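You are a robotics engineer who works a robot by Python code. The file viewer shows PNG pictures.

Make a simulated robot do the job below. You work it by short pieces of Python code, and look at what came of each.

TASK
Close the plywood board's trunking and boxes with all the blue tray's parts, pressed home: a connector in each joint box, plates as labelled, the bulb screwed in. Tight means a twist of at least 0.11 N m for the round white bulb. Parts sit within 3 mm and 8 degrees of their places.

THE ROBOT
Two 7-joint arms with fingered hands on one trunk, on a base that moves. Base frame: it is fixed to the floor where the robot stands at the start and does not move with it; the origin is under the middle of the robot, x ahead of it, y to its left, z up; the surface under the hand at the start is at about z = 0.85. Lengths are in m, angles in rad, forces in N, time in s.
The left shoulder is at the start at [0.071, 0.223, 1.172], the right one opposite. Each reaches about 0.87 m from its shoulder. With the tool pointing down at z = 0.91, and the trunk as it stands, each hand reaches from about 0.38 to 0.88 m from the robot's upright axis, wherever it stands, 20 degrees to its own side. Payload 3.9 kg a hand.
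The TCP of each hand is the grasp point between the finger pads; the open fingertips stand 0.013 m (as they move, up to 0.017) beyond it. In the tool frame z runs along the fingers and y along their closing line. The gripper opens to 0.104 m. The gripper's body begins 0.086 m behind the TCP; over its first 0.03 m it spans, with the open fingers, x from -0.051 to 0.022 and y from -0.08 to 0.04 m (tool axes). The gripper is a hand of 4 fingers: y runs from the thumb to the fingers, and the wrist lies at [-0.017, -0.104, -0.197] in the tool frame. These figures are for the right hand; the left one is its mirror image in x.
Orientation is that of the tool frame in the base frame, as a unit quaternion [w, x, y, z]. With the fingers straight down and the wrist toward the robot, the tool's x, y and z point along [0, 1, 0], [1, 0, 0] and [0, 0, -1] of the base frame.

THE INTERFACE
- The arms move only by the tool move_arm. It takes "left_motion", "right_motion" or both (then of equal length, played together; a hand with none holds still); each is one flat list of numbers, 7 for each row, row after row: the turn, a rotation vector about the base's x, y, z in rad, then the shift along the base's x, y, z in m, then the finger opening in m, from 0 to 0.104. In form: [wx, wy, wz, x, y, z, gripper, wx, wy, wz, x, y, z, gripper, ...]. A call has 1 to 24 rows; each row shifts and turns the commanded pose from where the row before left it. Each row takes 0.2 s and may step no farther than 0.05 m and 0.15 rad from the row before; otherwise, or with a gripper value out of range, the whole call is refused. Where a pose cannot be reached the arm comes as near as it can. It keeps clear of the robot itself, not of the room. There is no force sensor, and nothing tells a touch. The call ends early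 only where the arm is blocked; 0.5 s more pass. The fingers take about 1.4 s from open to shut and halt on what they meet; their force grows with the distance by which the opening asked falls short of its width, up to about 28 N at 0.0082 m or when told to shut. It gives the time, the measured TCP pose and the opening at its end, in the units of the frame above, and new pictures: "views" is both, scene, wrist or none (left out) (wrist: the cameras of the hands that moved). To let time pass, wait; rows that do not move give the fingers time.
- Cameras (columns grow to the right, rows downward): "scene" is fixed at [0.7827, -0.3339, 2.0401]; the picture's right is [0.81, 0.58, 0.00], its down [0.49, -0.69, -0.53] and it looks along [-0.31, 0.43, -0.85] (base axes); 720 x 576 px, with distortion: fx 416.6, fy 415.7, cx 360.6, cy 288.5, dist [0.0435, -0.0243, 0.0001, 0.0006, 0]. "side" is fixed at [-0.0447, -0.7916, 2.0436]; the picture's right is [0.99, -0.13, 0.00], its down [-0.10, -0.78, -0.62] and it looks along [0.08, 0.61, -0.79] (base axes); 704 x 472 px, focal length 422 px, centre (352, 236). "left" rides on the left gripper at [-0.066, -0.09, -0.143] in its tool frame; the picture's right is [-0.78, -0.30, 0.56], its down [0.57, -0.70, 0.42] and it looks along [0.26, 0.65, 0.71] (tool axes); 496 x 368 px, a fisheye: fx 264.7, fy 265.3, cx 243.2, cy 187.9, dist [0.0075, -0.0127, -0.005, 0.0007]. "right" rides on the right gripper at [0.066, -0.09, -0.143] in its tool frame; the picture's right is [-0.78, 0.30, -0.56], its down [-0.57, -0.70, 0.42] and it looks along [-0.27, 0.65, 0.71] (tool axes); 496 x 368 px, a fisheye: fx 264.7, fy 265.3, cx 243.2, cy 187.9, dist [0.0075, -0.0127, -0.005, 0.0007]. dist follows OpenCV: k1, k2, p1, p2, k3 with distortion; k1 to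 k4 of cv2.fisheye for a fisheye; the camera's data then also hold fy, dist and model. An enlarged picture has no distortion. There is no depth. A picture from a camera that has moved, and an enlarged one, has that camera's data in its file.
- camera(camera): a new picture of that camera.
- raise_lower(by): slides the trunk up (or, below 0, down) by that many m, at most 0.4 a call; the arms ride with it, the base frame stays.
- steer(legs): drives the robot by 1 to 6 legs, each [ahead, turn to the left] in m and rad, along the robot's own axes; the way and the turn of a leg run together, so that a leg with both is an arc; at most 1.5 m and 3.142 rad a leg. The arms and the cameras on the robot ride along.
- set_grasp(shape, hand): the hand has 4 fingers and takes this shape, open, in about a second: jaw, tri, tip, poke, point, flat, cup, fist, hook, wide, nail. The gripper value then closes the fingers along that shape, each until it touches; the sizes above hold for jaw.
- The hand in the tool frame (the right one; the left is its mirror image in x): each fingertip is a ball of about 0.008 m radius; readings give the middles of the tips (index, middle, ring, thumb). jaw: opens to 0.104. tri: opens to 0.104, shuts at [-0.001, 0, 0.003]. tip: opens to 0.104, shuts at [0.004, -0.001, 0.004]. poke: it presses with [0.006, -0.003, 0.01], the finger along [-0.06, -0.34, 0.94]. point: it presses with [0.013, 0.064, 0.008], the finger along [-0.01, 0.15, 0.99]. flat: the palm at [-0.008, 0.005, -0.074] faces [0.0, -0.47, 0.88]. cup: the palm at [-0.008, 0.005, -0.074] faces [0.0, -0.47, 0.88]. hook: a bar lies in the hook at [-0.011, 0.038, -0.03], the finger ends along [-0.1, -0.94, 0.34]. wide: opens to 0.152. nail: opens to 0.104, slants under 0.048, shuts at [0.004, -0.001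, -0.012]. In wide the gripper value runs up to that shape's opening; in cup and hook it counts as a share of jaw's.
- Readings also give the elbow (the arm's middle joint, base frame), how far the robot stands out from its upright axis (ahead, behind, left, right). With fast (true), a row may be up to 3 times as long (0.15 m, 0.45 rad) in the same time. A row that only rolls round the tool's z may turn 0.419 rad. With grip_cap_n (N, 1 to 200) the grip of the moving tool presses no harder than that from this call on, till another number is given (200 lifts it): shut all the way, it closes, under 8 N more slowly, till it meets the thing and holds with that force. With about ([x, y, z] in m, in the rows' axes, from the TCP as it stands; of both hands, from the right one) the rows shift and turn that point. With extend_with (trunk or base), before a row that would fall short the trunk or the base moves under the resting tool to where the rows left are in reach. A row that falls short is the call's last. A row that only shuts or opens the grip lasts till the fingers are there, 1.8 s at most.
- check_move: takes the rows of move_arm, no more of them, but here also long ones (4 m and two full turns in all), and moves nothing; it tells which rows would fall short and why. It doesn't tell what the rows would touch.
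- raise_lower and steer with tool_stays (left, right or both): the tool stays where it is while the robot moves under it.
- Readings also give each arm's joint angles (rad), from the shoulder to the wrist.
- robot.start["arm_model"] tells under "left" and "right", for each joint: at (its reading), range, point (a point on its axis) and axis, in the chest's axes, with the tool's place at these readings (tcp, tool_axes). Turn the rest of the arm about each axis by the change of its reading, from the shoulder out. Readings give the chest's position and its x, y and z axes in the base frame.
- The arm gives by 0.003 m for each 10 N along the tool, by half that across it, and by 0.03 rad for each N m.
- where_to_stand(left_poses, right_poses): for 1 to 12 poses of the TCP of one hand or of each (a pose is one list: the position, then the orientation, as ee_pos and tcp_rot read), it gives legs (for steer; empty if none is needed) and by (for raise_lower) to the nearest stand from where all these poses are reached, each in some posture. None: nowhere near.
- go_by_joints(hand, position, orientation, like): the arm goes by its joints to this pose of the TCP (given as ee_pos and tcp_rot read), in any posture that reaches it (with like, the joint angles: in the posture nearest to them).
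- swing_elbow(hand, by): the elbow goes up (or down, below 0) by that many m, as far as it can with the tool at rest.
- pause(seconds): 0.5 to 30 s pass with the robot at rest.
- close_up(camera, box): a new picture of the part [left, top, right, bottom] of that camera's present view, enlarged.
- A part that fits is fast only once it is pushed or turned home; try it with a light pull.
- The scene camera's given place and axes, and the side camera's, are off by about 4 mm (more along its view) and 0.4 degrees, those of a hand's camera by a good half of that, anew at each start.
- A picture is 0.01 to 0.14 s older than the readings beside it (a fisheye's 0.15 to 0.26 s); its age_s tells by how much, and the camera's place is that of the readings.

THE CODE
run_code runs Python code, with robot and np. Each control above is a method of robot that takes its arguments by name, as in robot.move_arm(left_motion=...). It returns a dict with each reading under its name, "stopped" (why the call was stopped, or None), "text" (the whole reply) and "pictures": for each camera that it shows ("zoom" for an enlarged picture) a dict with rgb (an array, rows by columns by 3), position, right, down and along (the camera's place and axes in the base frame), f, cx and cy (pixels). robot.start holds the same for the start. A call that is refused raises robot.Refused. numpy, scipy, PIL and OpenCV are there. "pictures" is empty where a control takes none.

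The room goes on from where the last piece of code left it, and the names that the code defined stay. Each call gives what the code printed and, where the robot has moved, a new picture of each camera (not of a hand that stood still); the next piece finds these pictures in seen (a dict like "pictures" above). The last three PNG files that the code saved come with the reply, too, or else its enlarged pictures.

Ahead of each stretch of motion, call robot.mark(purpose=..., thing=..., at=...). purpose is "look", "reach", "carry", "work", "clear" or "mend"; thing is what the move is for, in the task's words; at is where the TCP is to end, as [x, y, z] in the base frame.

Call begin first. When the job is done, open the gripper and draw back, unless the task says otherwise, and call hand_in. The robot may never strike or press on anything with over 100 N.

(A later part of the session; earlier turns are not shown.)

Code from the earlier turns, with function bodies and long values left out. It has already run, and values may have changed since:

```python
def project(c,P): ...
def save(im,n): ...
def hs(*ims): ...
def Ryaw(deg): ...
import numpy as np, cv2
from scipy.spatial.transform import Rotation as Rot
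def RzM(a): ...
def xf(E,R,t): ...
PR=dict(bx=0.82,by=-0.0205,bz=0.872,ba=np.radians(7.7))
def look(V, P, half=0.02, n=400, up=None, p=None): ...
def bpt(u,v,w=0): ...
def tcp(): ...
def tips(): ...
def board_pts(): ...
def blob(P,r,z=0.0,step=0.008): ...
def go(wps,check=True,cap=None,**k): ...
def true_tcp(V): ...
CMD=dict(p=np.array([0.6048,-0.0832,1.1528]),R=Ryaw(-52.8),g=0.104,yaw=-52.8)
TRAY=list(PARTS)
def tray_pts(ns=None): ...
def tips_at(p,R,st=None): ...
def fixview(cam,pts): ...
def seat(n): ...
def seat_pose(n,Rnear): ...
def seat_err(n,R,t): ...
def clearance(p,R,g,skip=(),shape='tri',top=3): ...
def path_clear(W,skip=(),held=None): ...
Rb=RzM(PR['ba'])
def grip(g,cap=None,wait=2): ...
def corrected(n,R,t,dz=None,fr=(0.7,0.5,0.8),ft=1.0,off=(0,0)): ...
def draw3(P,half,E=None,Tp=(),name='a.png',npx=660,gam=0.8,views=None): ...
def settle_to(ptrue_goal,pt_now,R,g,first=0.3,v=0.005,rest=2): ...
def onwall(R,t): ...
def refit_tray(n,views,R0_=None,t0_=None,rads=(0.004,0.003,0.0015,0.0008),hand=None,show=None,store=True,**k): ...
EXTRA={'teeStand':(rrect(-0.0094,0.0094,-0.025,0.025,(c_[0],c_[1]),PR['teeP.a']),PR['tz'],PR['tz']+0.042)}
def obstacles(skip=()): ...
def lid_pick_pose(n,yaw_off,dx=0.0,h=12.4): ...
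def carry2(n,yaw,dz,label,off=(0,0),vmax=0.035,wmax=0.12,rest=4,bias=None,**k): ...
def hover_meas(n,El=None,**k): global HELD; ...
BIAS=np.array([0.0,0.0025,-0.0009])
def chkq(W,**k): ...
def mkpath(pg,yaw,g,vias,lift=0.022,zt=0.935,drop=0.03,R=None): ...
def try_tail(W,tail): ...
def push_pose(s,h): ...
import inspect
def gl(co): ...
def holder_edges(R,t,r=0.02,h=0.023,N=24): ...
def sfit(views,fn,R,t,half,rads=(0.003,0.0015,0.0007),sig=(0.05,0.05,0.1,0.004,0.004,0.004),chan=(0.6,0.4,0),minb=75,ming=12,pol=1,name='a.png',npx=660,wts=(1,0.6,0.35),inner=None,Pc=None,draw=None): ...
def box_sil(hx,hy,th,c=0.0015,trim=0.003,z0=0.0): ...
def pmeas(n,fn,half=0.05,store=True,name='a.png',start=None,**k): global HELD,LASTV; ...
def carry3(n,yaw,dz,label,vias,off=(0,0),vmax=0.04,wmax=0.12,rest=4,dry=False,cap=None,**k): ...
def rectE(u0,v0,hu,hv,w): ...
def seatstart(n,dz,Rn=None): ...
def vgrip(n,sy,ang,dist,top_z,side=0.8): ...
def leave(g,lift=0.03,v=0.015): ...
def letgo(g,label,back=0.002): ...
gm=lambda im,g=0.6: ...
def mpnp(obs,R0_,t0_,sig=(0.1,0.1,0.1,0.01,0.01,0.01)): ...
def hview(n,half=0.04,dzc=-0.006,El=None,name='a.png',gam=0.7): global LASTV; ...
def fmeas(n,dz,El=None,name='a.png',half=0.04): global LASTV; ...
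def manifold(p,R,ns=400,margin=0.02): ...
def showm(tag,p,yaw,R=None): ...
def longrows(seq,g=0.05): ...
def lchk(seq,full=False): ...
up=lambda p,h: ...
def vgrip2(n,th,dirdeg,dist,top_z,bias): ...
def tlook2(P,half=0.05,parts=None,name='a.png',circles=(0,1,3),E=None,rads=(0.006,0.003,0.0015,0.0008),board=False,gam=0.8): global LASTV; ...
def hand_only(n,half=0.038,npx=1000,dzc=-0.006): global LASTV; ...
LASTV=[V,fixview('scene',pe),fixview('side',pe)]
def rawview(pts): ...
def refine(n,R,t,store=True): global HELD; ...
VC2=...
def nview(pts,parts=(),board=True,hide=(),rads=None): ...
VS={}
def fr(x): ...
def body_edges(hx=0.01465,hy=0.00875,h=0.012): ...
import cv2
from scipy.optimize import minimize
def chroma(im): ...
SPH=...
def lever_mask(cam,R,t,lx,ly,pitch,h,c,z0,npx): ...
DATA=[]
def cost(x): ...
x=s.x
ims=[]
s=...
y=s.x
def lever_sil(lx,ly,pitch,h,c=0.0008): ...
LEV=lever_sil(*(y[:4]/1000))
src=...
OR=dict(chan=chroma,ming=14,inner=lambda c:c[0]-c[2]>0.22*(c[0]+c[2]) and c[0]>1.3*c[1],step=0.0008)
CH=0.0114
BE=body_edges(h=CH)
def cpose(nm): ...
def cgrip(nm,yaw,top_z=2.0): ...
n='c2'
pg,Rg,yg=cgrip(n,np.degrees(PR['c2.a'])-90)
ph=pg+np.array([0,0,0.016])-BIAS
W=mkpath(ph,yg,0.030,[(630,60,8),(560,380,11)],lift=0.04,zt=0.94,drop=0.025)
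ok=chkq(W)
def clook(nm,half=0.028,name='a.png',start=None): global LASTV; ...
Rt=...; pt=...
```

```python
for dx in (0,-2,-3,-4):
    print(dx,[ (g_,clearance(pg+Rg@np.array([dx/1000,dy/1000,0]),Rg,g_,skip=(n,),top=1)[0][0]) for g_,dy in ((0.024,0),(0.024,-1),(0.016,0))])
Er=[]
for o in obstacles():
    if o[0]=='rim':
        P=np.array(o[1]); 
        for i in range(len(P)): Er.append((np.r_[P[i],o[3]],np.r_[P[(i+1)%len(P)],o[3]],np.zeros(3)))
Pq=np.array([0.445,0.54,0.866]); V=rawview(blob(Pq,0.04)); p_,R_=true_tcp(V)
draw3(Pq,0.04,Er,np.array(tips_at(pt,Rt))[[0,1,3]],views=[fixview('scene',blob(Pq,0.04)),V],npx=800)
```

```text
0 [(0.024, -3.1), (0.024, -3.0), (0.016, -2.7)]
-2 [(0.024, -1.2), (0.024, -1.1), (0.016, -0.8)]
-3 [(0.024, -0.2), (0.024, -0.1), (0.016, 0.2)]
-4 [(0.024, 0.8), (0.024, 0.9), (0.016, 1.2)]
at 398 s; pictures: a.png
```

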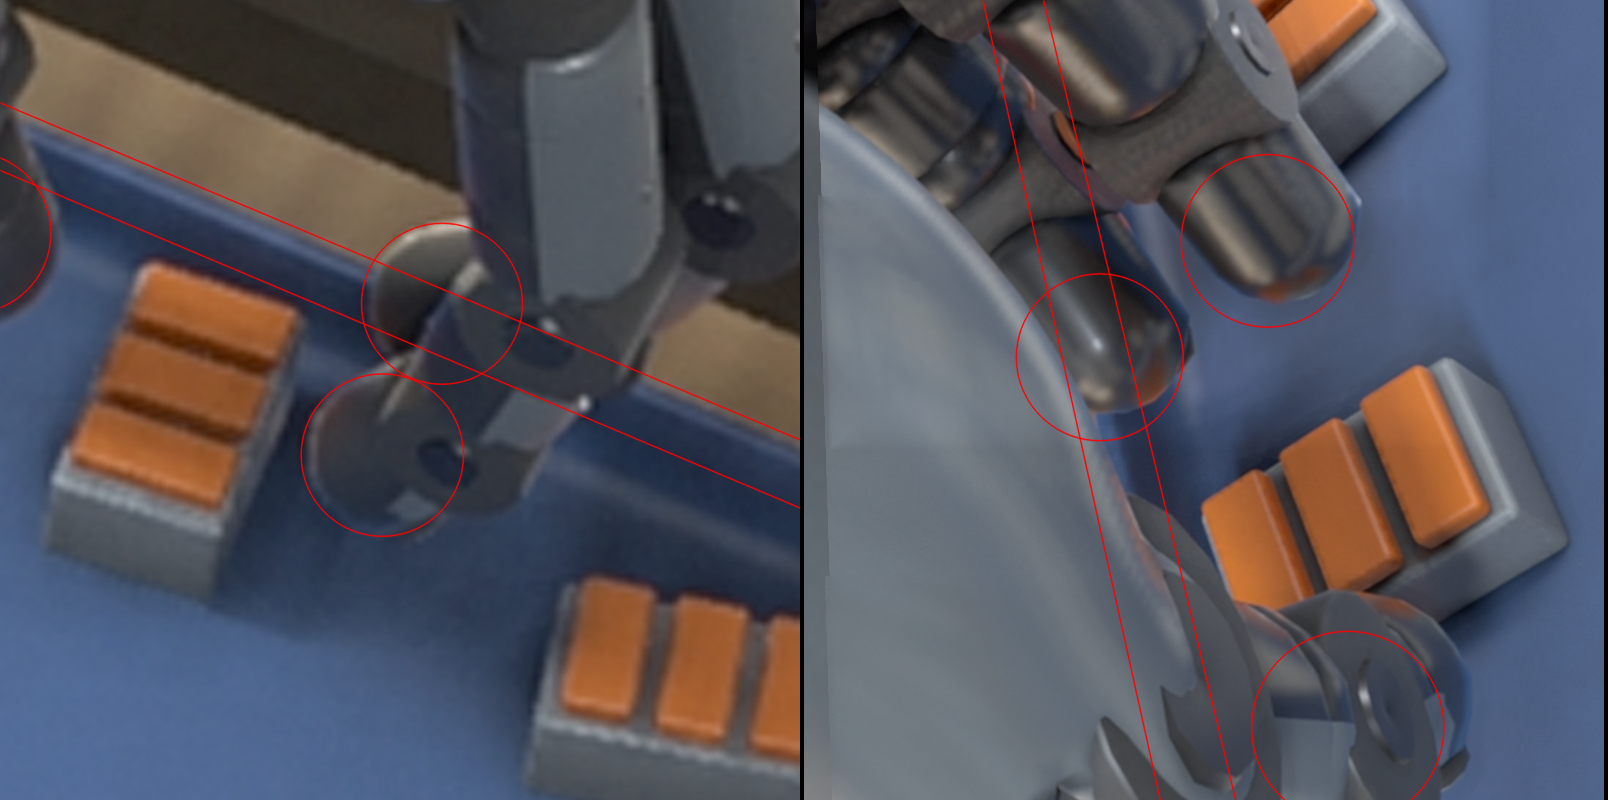

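```python
pg2=pg+Rg@np.array([-0.0025,0,0])
settle_to(pg2,pt,Rg,0.026,v=0.005,rest=1)
Rc,tc=cpose(n); HELD=(Rg.T@Rc,Rg.T@(tc-pg2))
grip(0,cap=5,wait=4)
sc=seat_pose(n,Rc)[1]
robot.mark(purpose='carry',thing='connector',at=[float(x) for x in sc+np.array([0,0,0.016])])
go([(CMD['p']+np.array([0,0,0.014]),CMD['R'],0.0,0.007,CMD['yaw'])],rest=3); tips()
def cheld(name='a.png',half=0.024,sig=(0.05,0.05,0.05,0.002,0.002,0.001)):
    global HELD,LASTV
    t=CMD['p']+CMD['R']@HELD[1]; V=rawview(blob(t,0.032)); p,Rt=true_tcp(V); LASTV=[V]
    R,t=sfit([V],LEV,Rt@HELD[0],p+Rt@HELD[1],half,rads=(0.0015,0.001,0.0006),sig=sig,name=name,draw=BE,**OR)
    H2=(Rt.T@R,Rt.T@(t-p)); print('  in hand',np.round(H2[1]*1000,2),'was',np.round(HELD[1]*1000,2),'deg',np.round(np.degrees(Rot.from_matrix(H2[0]@HELD[0].T).as_rotvec()),2))
    return H2
H2=cheld()
```

```text
t 399.2 tcp [428.2 523.8 867.9] yaw 13.81 tilt [-0.05 -0.25] gap 27.7 q [-0.92 -0.03  1.36  1.72  1.17 -1.02 -0.51] elbow [0.1  0.24 1.09] chest z 1.270
   read-cmd [-1.5  1.3 -0.4] dyaw 0.45
t 401.1 tcp [428.2 523.7 867.9] yaw 13.81 tilt [ 0.04 -0.32] gap 12.7 q [-0.92 -0.03  1.36  1.72  1.17 -1.02 -0.51] elbow [0.1  0.24 1.09] chest z 1.270
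tips [[-8.0, 13.7, 4.1], [11.6, 13.4, 4.2], [30.2, -6.6, -61.9], [-0.1, -17.1, 3.7]]
t 402.6 tcp [429.1 524.2 883.6] yaw 13.81 tilt [-0.05 -0.25] gap 12.7 q [-0.94 -0.03  1.37  1.75  1.18 -1.04 -0.48] elbow [0.1  0.24 1.09] chest z 1.270
   read-cmd [-0.6  1.7  1.3] dyaw 0.45
tips [[-8.0, 13.7, 4.1], [11.6, 13.4, 4.2], [29.5, -6.0, -62.5], [-0.1, -17.1, 3.7]]
 sfit [[(0, 16, -0.05), (1, 16, -0.03), (2, 4, -0.06), (3, 5, -0.12), (4, 12, 0.06), (5, 14, 0.05), (7, 5, 0.04)]] 
   moved deg [-1.6  -2.12  1.82] mm [-0.77 -0.14  0.02] sd [0.85 1.12 0.47] [0.36 0.41 0.66]
  in hand [ 3.54 -1.48  1.98] was [ 3.5 -0.7  2. ] deg [-1.7  -2.05 -1.82]
at 403 s; pictures: scene, left, side, a.png
```

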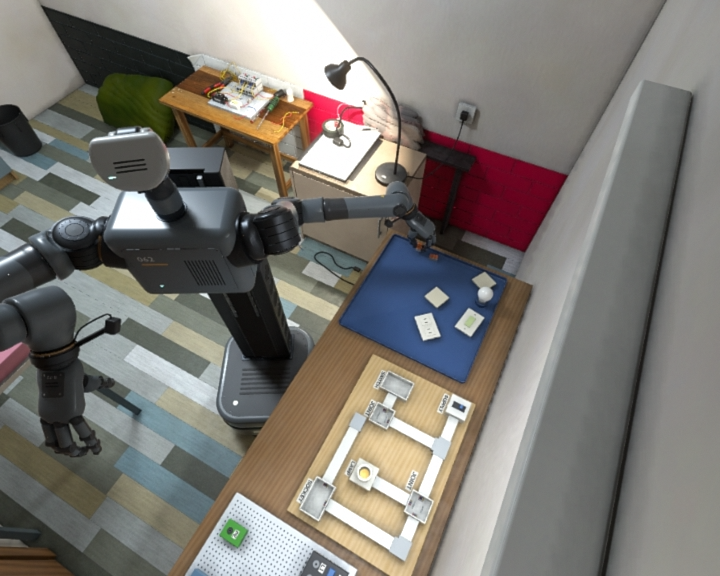

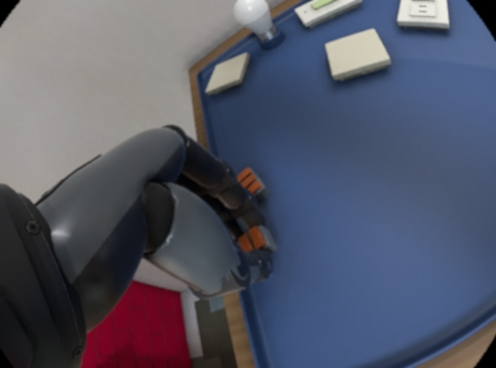

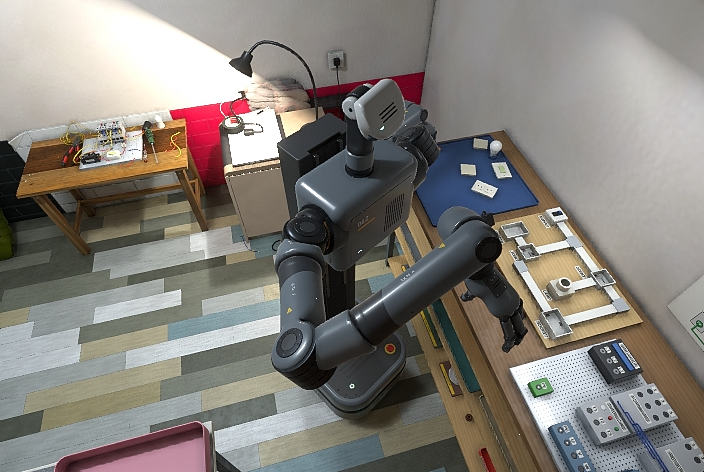

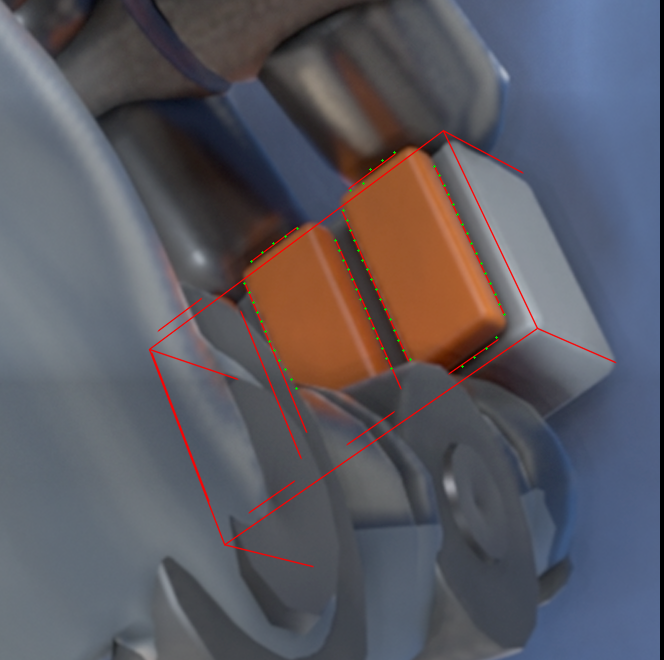

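```python
Vh=nview(np.concatenate([blob(CMD['p'],0.035),tray_pts(['jl1','jl2','swP','soP'])]),parts=['jl1','jl2','swP','soP'],board=False)
pt,Rt=true_tcp(Vh); R,t=Rt@H2[0],pt+Rt@H2[1]
LASTV=[Vh,fixview('scene',blob(t,0.03))]
Pc=t+np.array([0,0,-0.003]); (imA,camA),(imB,camB)=[look(W_,Pc,0.022,900) for W_ in LASTV]
save(hs(gm(imA,0.7),gm(imB,0.7)),'a.png')
hx,hy=14.65,8.75
print([np.round(project(c_,np.array([(-hx,-hy,0),(-hx,hy,0),(-hx,-hy,-11.4),(-hx,hy,-11.4)])/1000@R.T+t)).tolist() for c_ in (camA,camB)])
```

```text
L152 183 med 0.232 d [ 0.05 -5.78 -3.68 -1.36  1.03  0.17]
L152 seen-cmd [-0.58  1.59  0.19] rot [ 2.6 -3.8  5.1]
[[[582.0, 120.0], [723.0, 417.0], [701.0, 183.0], [841.0, 468.0]], [[550.0, 675.0], [204.0, 579.0], [526.0, 826.0], [182.0, 730.0]]]
at 403 s; pictures: a.png
```

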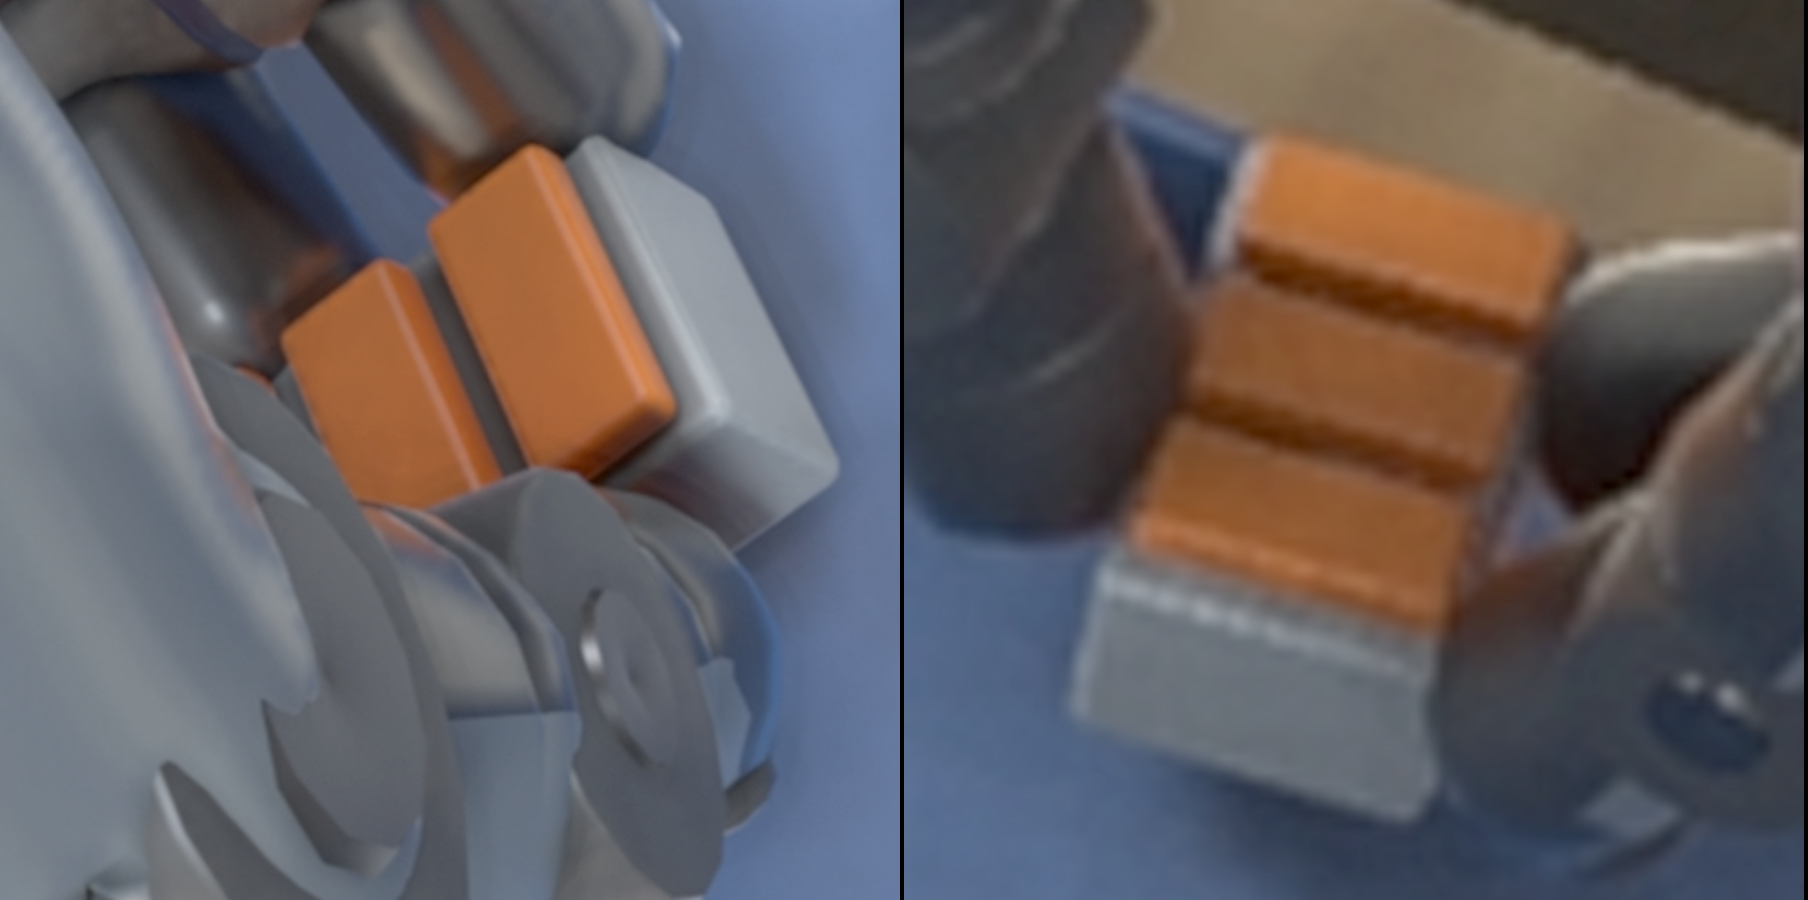

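```python
def lever_obs(cam,R,t,ks):
    Lm=[(k*9.49+a*3.1,b*7.4,z) for k in ks for a,z in ((1,3.0),(-1,0.3)) for b in (-1,1)]
    return [(l,tuple(u)) for l,u in zip(Lm,project(cam,np.array(Lm)/1000@R.T+t))]
oA=[((-hx,-hy,0),(592,131)),((-hx,hy,0),(718,420)),((-hx,-hy,-11.4),(708,194)),((-hx,hy,-11.4),(843,472))]
R3,t3=mpnp([(camA,1,oA),(camA,0.7,lever_obs(camA,R,t,(-1,0)))],R,t,sig=(0.05,0.05,0.05,0.003,0.003,0.0006))
H3=(Rt.T@R3,Rt.T@(t3-pt)); print(np.round(H3[1]*1000,2),np.round(np.degrees(Rot.from_matrix(H3[0]@HELD[0].T).as_rotvec()),2))
oB=[((-hx,hy,0),(194,580)),((-hx,-hy,0),(535,678)),((-hx,hy,-11.4),(163,718)),((-hx,-hy,-11.4),(518,826))]
print(np.round((project(camB,np.array([q[0] for q in oB])/1000@R3.T+t3)-np.array([q[1] for q in oB]))/20.5,2).tolist())
```

```text
res mm*w [-0.29, -0.37, 0.2, -0.08, -0.05, -0.12, -0.05, 0.14, 0.11, 0.05, -0.06, -0.01, 0.13, 0.1, -0.04, 0.05, 0.1, 0.03, -0.08, -0.02, 0.12, 0.09, -0.05, 0.03] 
 moved [-0.27  1.54 -0.16] [-0.08 -0.02 -0.03] sd [0.75 0.66 0.46] [0.27 0.28 0.53]
[ 3.55 -1.56  2.01] [-0.14 -1.92 -1.69]
[[0.4, -0.19], [0.57, 0.05], [0.57, 0.33], [-0.04, 0.05]]
at 403 s; pictures: none, as the robot has not moved
```

```python
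HELD=H3; TRAY.remove(n)
def cview(n,half=0.04,name='a.png',fit=True):
    global LASTV
    t=CMD['p']+BIAS+CMD['R']@HELD[1]; pe=blob(t,half)
    V=nview(np.concatenate([pe,board_pts()]),hide=(n,)); p,Rt=true_tcp(V)
    LASTV=[V,fixview('scene',pe),fixview('side',pe)]
    R,t=Rt@HELD[0],p+Rt@HELD[1]; seat_err(n,R,t)
    if fit:
        R2,t2=sfit(LASTV,LEV,R,t,0.024,rads=(0.001,0.0006),sig=(0.01,0.01,0.02,0.001,0.001,0.001),name='b.png',draw=BE,**OR); seat_err(n,R2,t2)
    u0,v0=seat(n)[:2]
    draw3(t+np.array([0,0,-0.005]),half,list(xf(BE,R,t))+rectE(u0,v0,0.0096,0.0155,0.005)+rectE(u0,v0,0.0251,0.0251,PR['hb']),np.array(tips_at(p,Rt))[[0,1,3]],name=name,gam=0.7)
    return (R,t,R2,t2) if fit else (R,t)
if carry3(n,7.7,0.027,'connector',[(540,400,12),(640,120,9)],lift=0.03,zt=0.94,drop=0.02,vmax=0.04,wmax=0.12):
    R,t,R2,t2=cview(n)
```

```text
rows 20 10:rim 28 40 56 61 57 57 58 57 57 61 58 36 30 27 24 15 6:J1 3:J1 3:J1
t 407.8 tcp [653.6 -48.5 907.6] yaw 6.17 tilt [1.68 0.5 ] gap 11.0 q [-0.29  0.31  0.14  2.13 -0.18 -1.51  0.92] elbow [0.29 0.16 1.  ] chest z 1.270
   read-cmd [-1.3  2.5  0.1] dyaw 0.15
tips [[-8.2, 12.9, 4.1], [11.2, 12.1, 4.0], [29.2, -4.5, -63.4], [0.0, -18.5, 2.9]]
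L153 341 med 0.036 d [ 0.28  0.12 -2.31 -0.43  2.84 -0.29]
L153 seen-cmd [-2.24  1.68 -0.69] rot [-1.6 -1.   1.4]
  c2 off seat (u,v,w) mm [-2.34 -0.52 27.2 ] rot (u,v,w) deg [-0.1  -0.04  0.08]
 sfit [[(0, 15, 0.08), (1, 16, -0.01), (2, 3, -0.29), (3, 5, 0.03), (4, 8, 0.09), (5, 13, 0.06), (7, 5, 0.01)], [(0, 11, 0.11), (1, 16, 0.13), (2, 5, -0.18), (3, 5, -0.12)], [(0, 10, 0.25), (1, 16, 0.09), (2, 4, 0.47), (3, 5, -0.38), (5, 11, 0.28), (7, 3, -0.4)]] 
   moved deg [ 0.54 -0.25  1.85] mm [-0.44 -0.05 -0.61] sd [0.46 0.54 0.4 ] [0.11 0.09 0.19]
  c2 off seat (u,v,w) mm [-2.78 -0.51 26.59] rot (u,v,w) deg [ 0.41 -0.37  1.93]
at 408 s; pictures: scene, left, side, b.png, a.png
```

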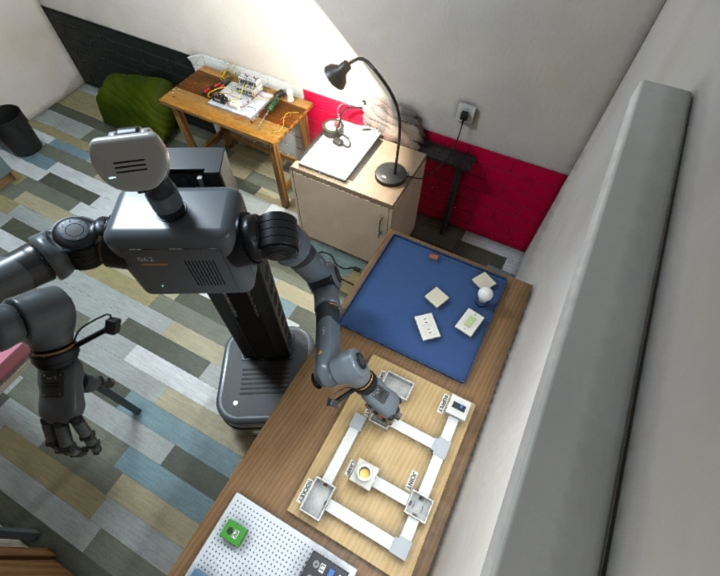

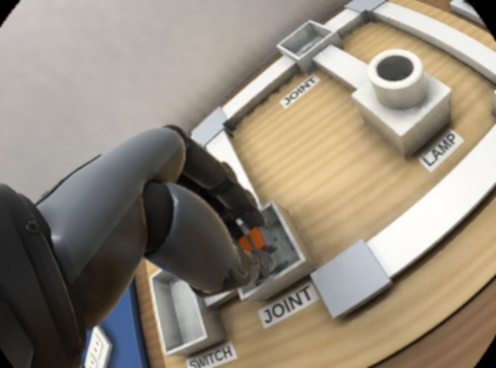

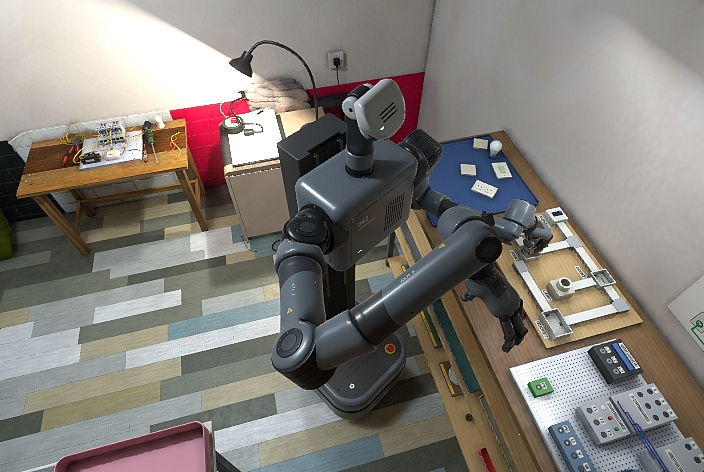

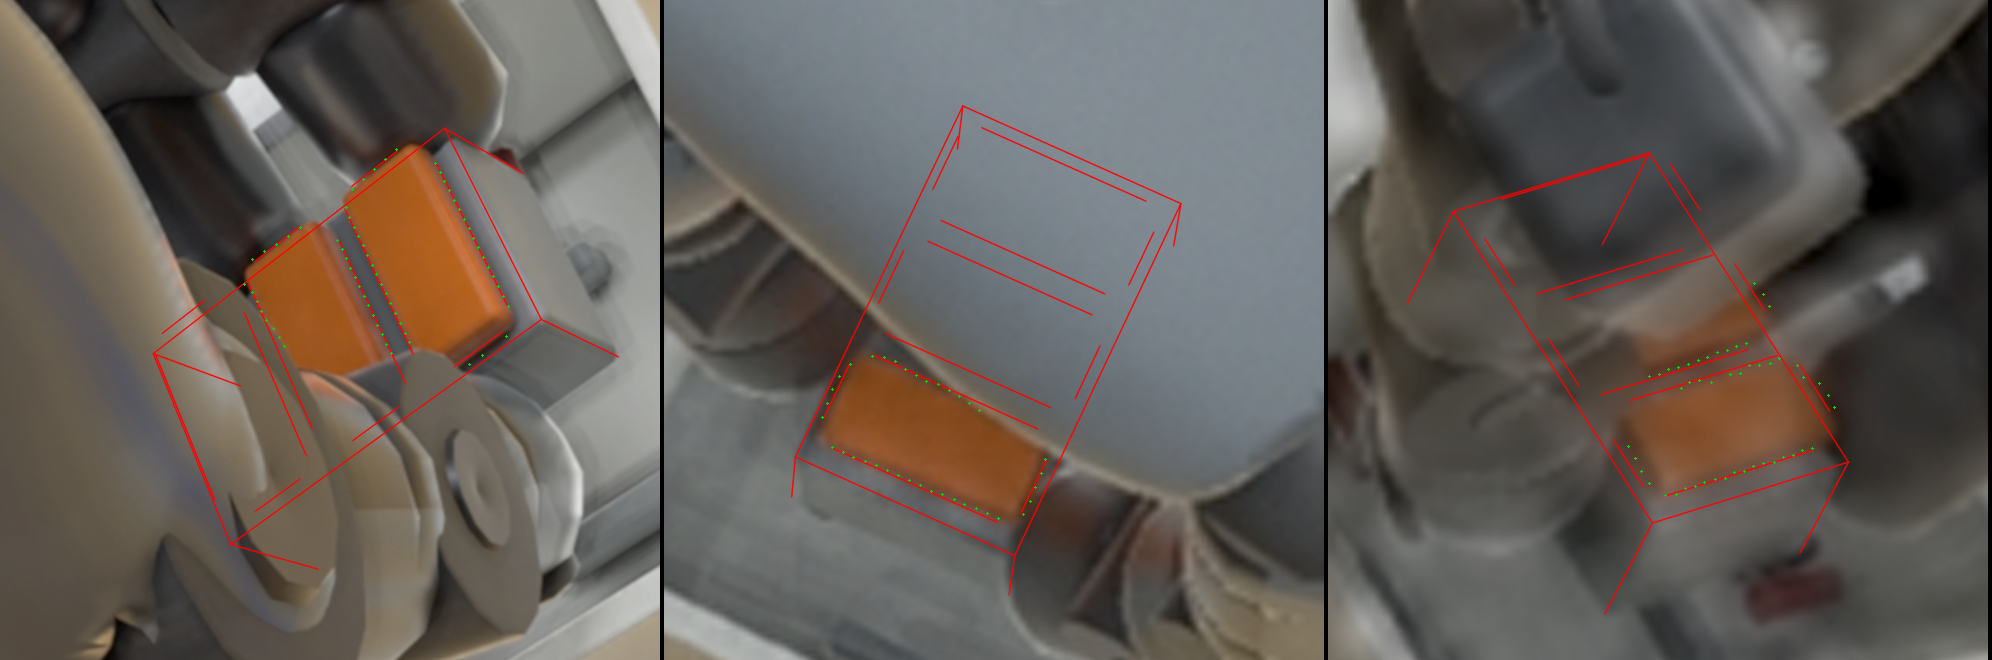

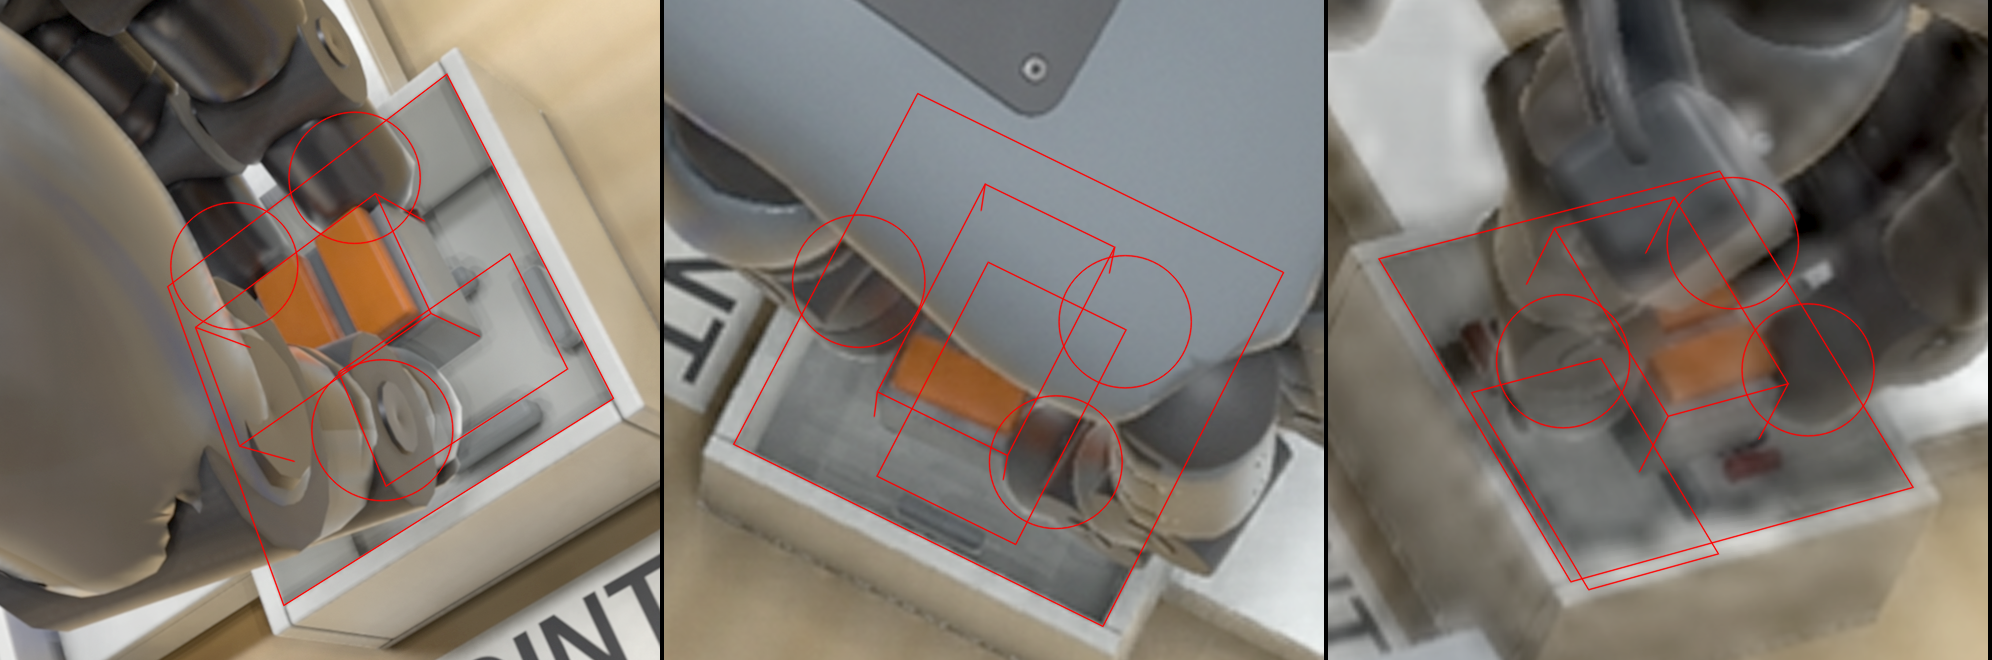

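```python
pt,Rt=true_tcp(LASTV[0]); HELD=(Rt.T@R2,Rt.T@(t2-pt))
p1,R1=corrected(n,R2,t2,0.022,fr=(0.5,0.5,0.85),ft=0.95)
go([(p1,R1,0.0,0.005,CMD['yaw']),(p1-np.array([0,0,0.0045]),R1,0.0,0.003,CMD['yaw'])],rest=4,blend=False); tips()
R,t,R2,t2=cview(n)
```

```text
t 409.3 tcp [653.7 -47.5 898.1] yaw 4.62 tilt [1.69 0.31] gap 12.2 q [-0.3   0.31  0.14  2.11 -0.17 -1.47  0.9 ] elbow [0.29 0.17 1.  ] chest z 1.270
   read-cmd [-3.6  2.7 -0.3] dyaw 0.25
tips [[-8.6, 13.8, 3.6], [10.4, 13.1, 4.4], [29.2, -4.5, -63.4], [0.5, -16.9, 3.3]]
L154 336 med 0.040 d [-1.47 -5.76 -3.73 -1.12  2.74 -0.32]
L154 seen-cmd [-1.96  2.21 -0.24] rot [ 2.3 -3.2  5.8]
  c2 off seat (u,v,w) mm [ 0.15  0.41 17.96] rot (u,v,w) deg [ 0.41 -0.34  0.54]
 sfit [[(0, 15, 0.08), (1, 16, 0.01), (2, 5, -0.24), (3, 5, 0.04), (4, 10, 0.13), (5, 13, 0.05), (7, 5, -0.11)], [(0, 8, 0.19), (1, 16, 0.18), (2, 5, -0.2), (3, 5, -0.08)], [(0, 14, 0.31), (1, 16, 0.18), (2, 4, 0.42), (3, 5, -0.33), (5, 11, 0.37), (7, 1, -0.36)]] 
   moved deg [ 0.45 -0.18 -0.59] mm [0.37 0.2  0.18] sd [0.46 0.52 0.39] [0.11 0.09 0.18]
  c2 off seat (u,v,w) mm [ 0.54  0.56 18.15] rot (u,v,w) deg [ 0.82 -0.59 -0.05]
at 409 s; pictures: scene, left, side, b.png, a.png
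```

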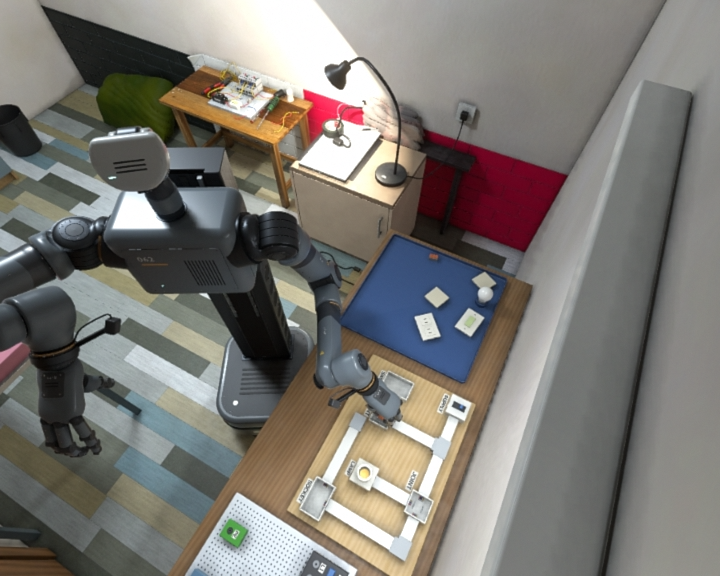

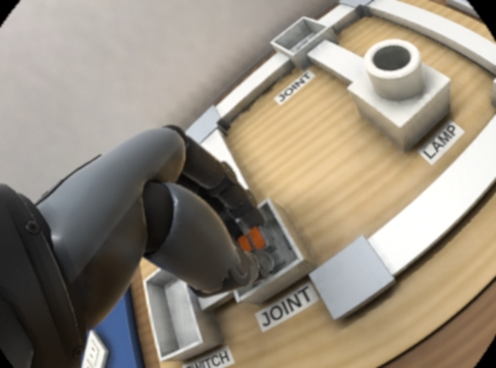

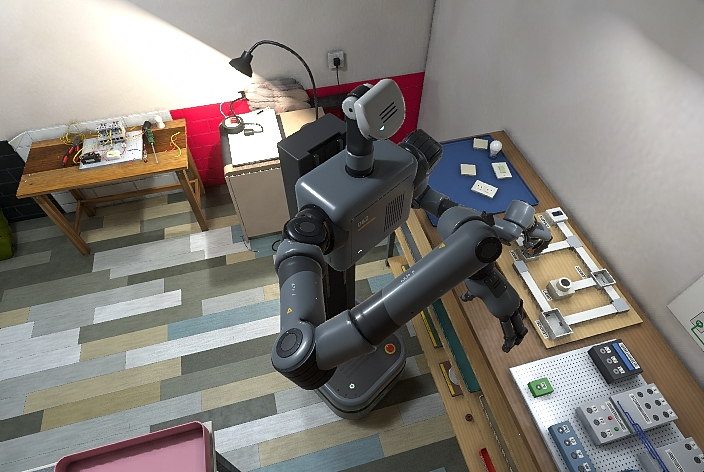

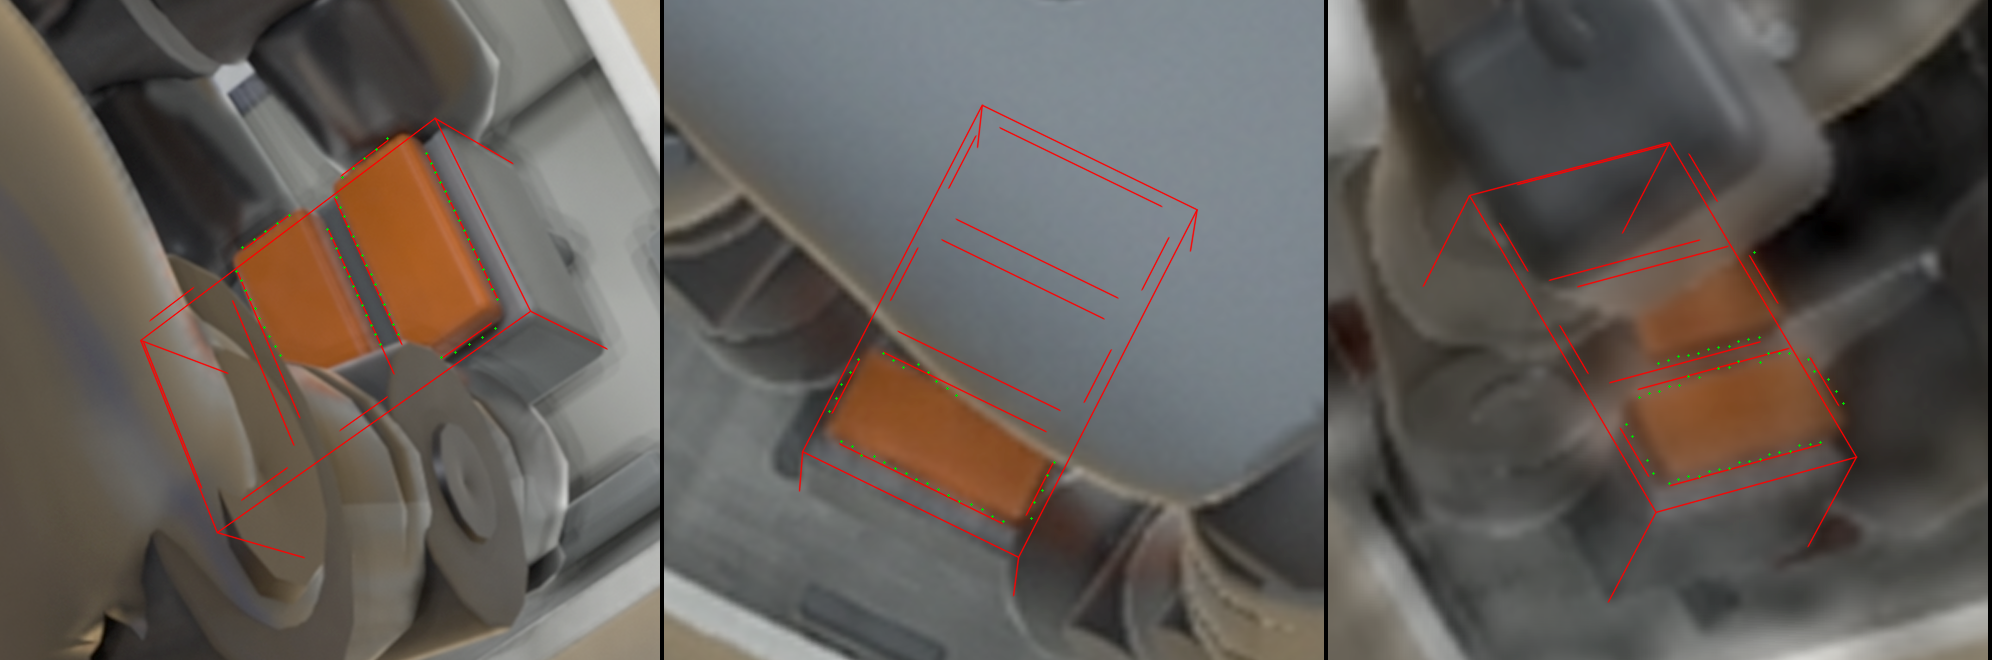

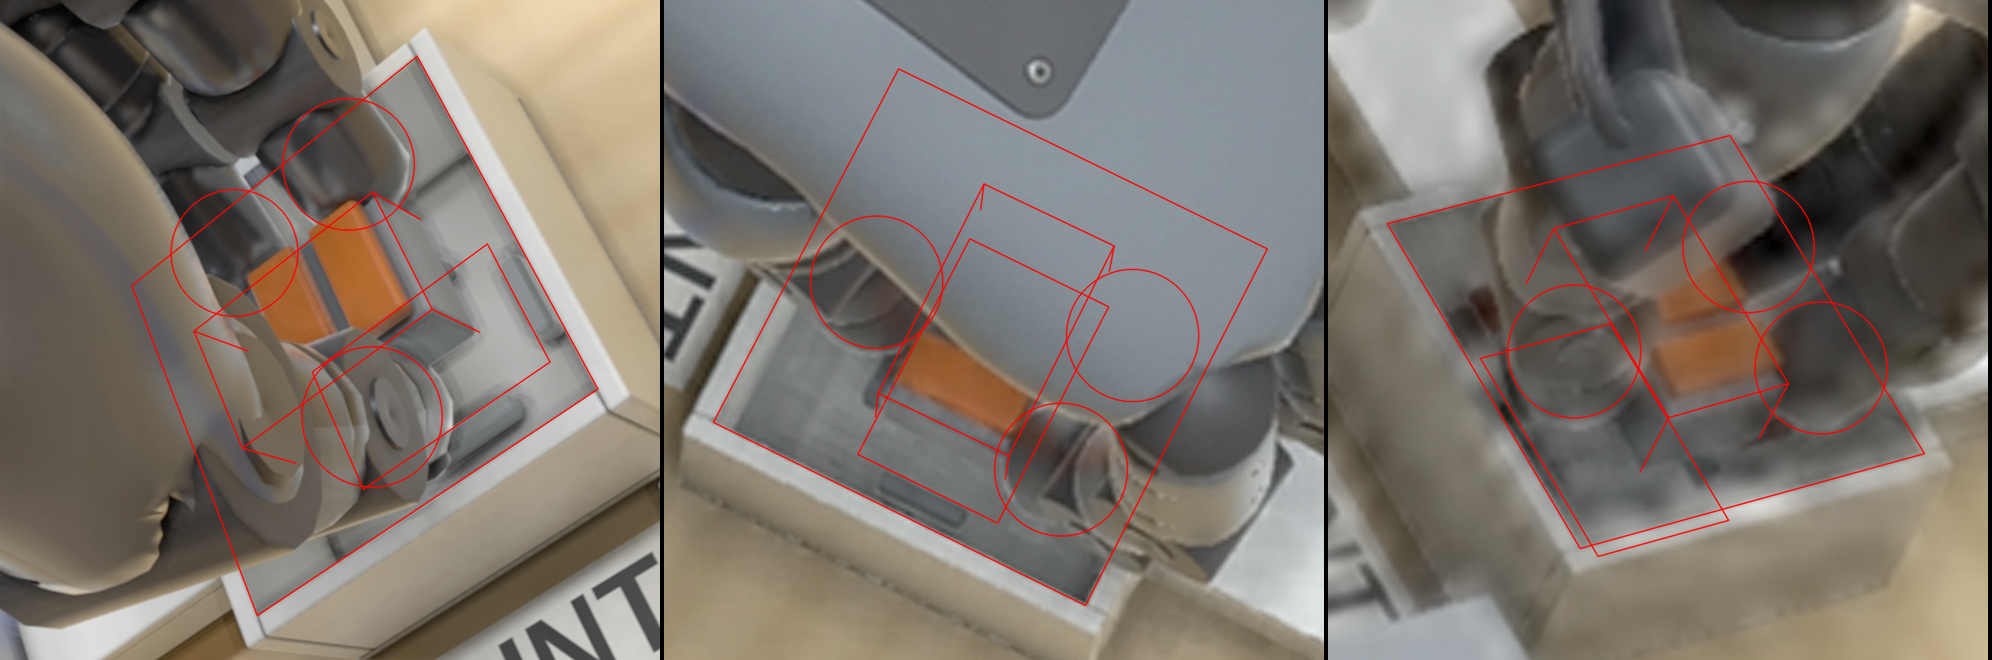

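```python
pt,Rt=true_tcp(LASTV[0]); HELD=(Rt.T@R2,Rt.T@(t2-pt))
go([(CMD['p']+Rb@np.array([-0.0005,-0.0004,-0.0018]),CMD['R'],0.0,0.003,CMD['yaw'])],rest=3,blend=False); tips()
R,t,R2,t2=cview(n)
```

```text
t 410.2 tcp [654.9 -47.8 897.2] yaw 4.62 tilt [1.69 0.31] gap 12.2 q [-0.3   0.31  0.14  2.11 -0.17 -1.47  0.91] elbow [0.29 0.17 1.  ] chest z 1.270
   read-cmd [-2.   2.9  0.6] dyaw 0.25
tips [[-8.6, 13.8, 3.6], [10.4, 13.1, 4.4], [29.2, -4.5, -63.4], [0.5, -16.9, 3.3]]
L155 344 med 0.041 d [-1.62 -5.79 -3.69 -0.76  2.69 -0.51]
L155 seen-cmd [-2.13  1.84 -0.29] rot [ 2.4 -3.   5.9]
  c2 off seat (u,v,w) mm [-0.17 -0.19 16.29] rot (u,v,w) deg [ 0.83 -0.58 -0.04]
 sfit [[(0, 15, 0.08), (1, 16, -0.01), (2, 5, -0.17), (3, 5, -0.03), (4, 10, 0.11), (5, 13, 0.04), (7, 5, -0.09)], [(0, 8, 0.14), (1, 16, 0.24), (2, 5, -0.1), (3, 5, -0.09)], [(0, 16, 0.2), (1, 15, 0.35), (3, 2, -0.22), (5, 8, 0.44), (7, 3, 0.17)]] 
   moved deg [ 0.38 -0.29 -0.15] mm [ 0.26  0.28 -0.49] sd [0.46 0.52 0.39] [0.11 0.09 0.18]
  c2 off seat (u,v,w) mm [ 0.12  0.05 15.8 ] rot (u,v,w) deg [ 1.16 -0.92 -0.19]
at 410 s; pictures: scene, side, b.png, a.png
```

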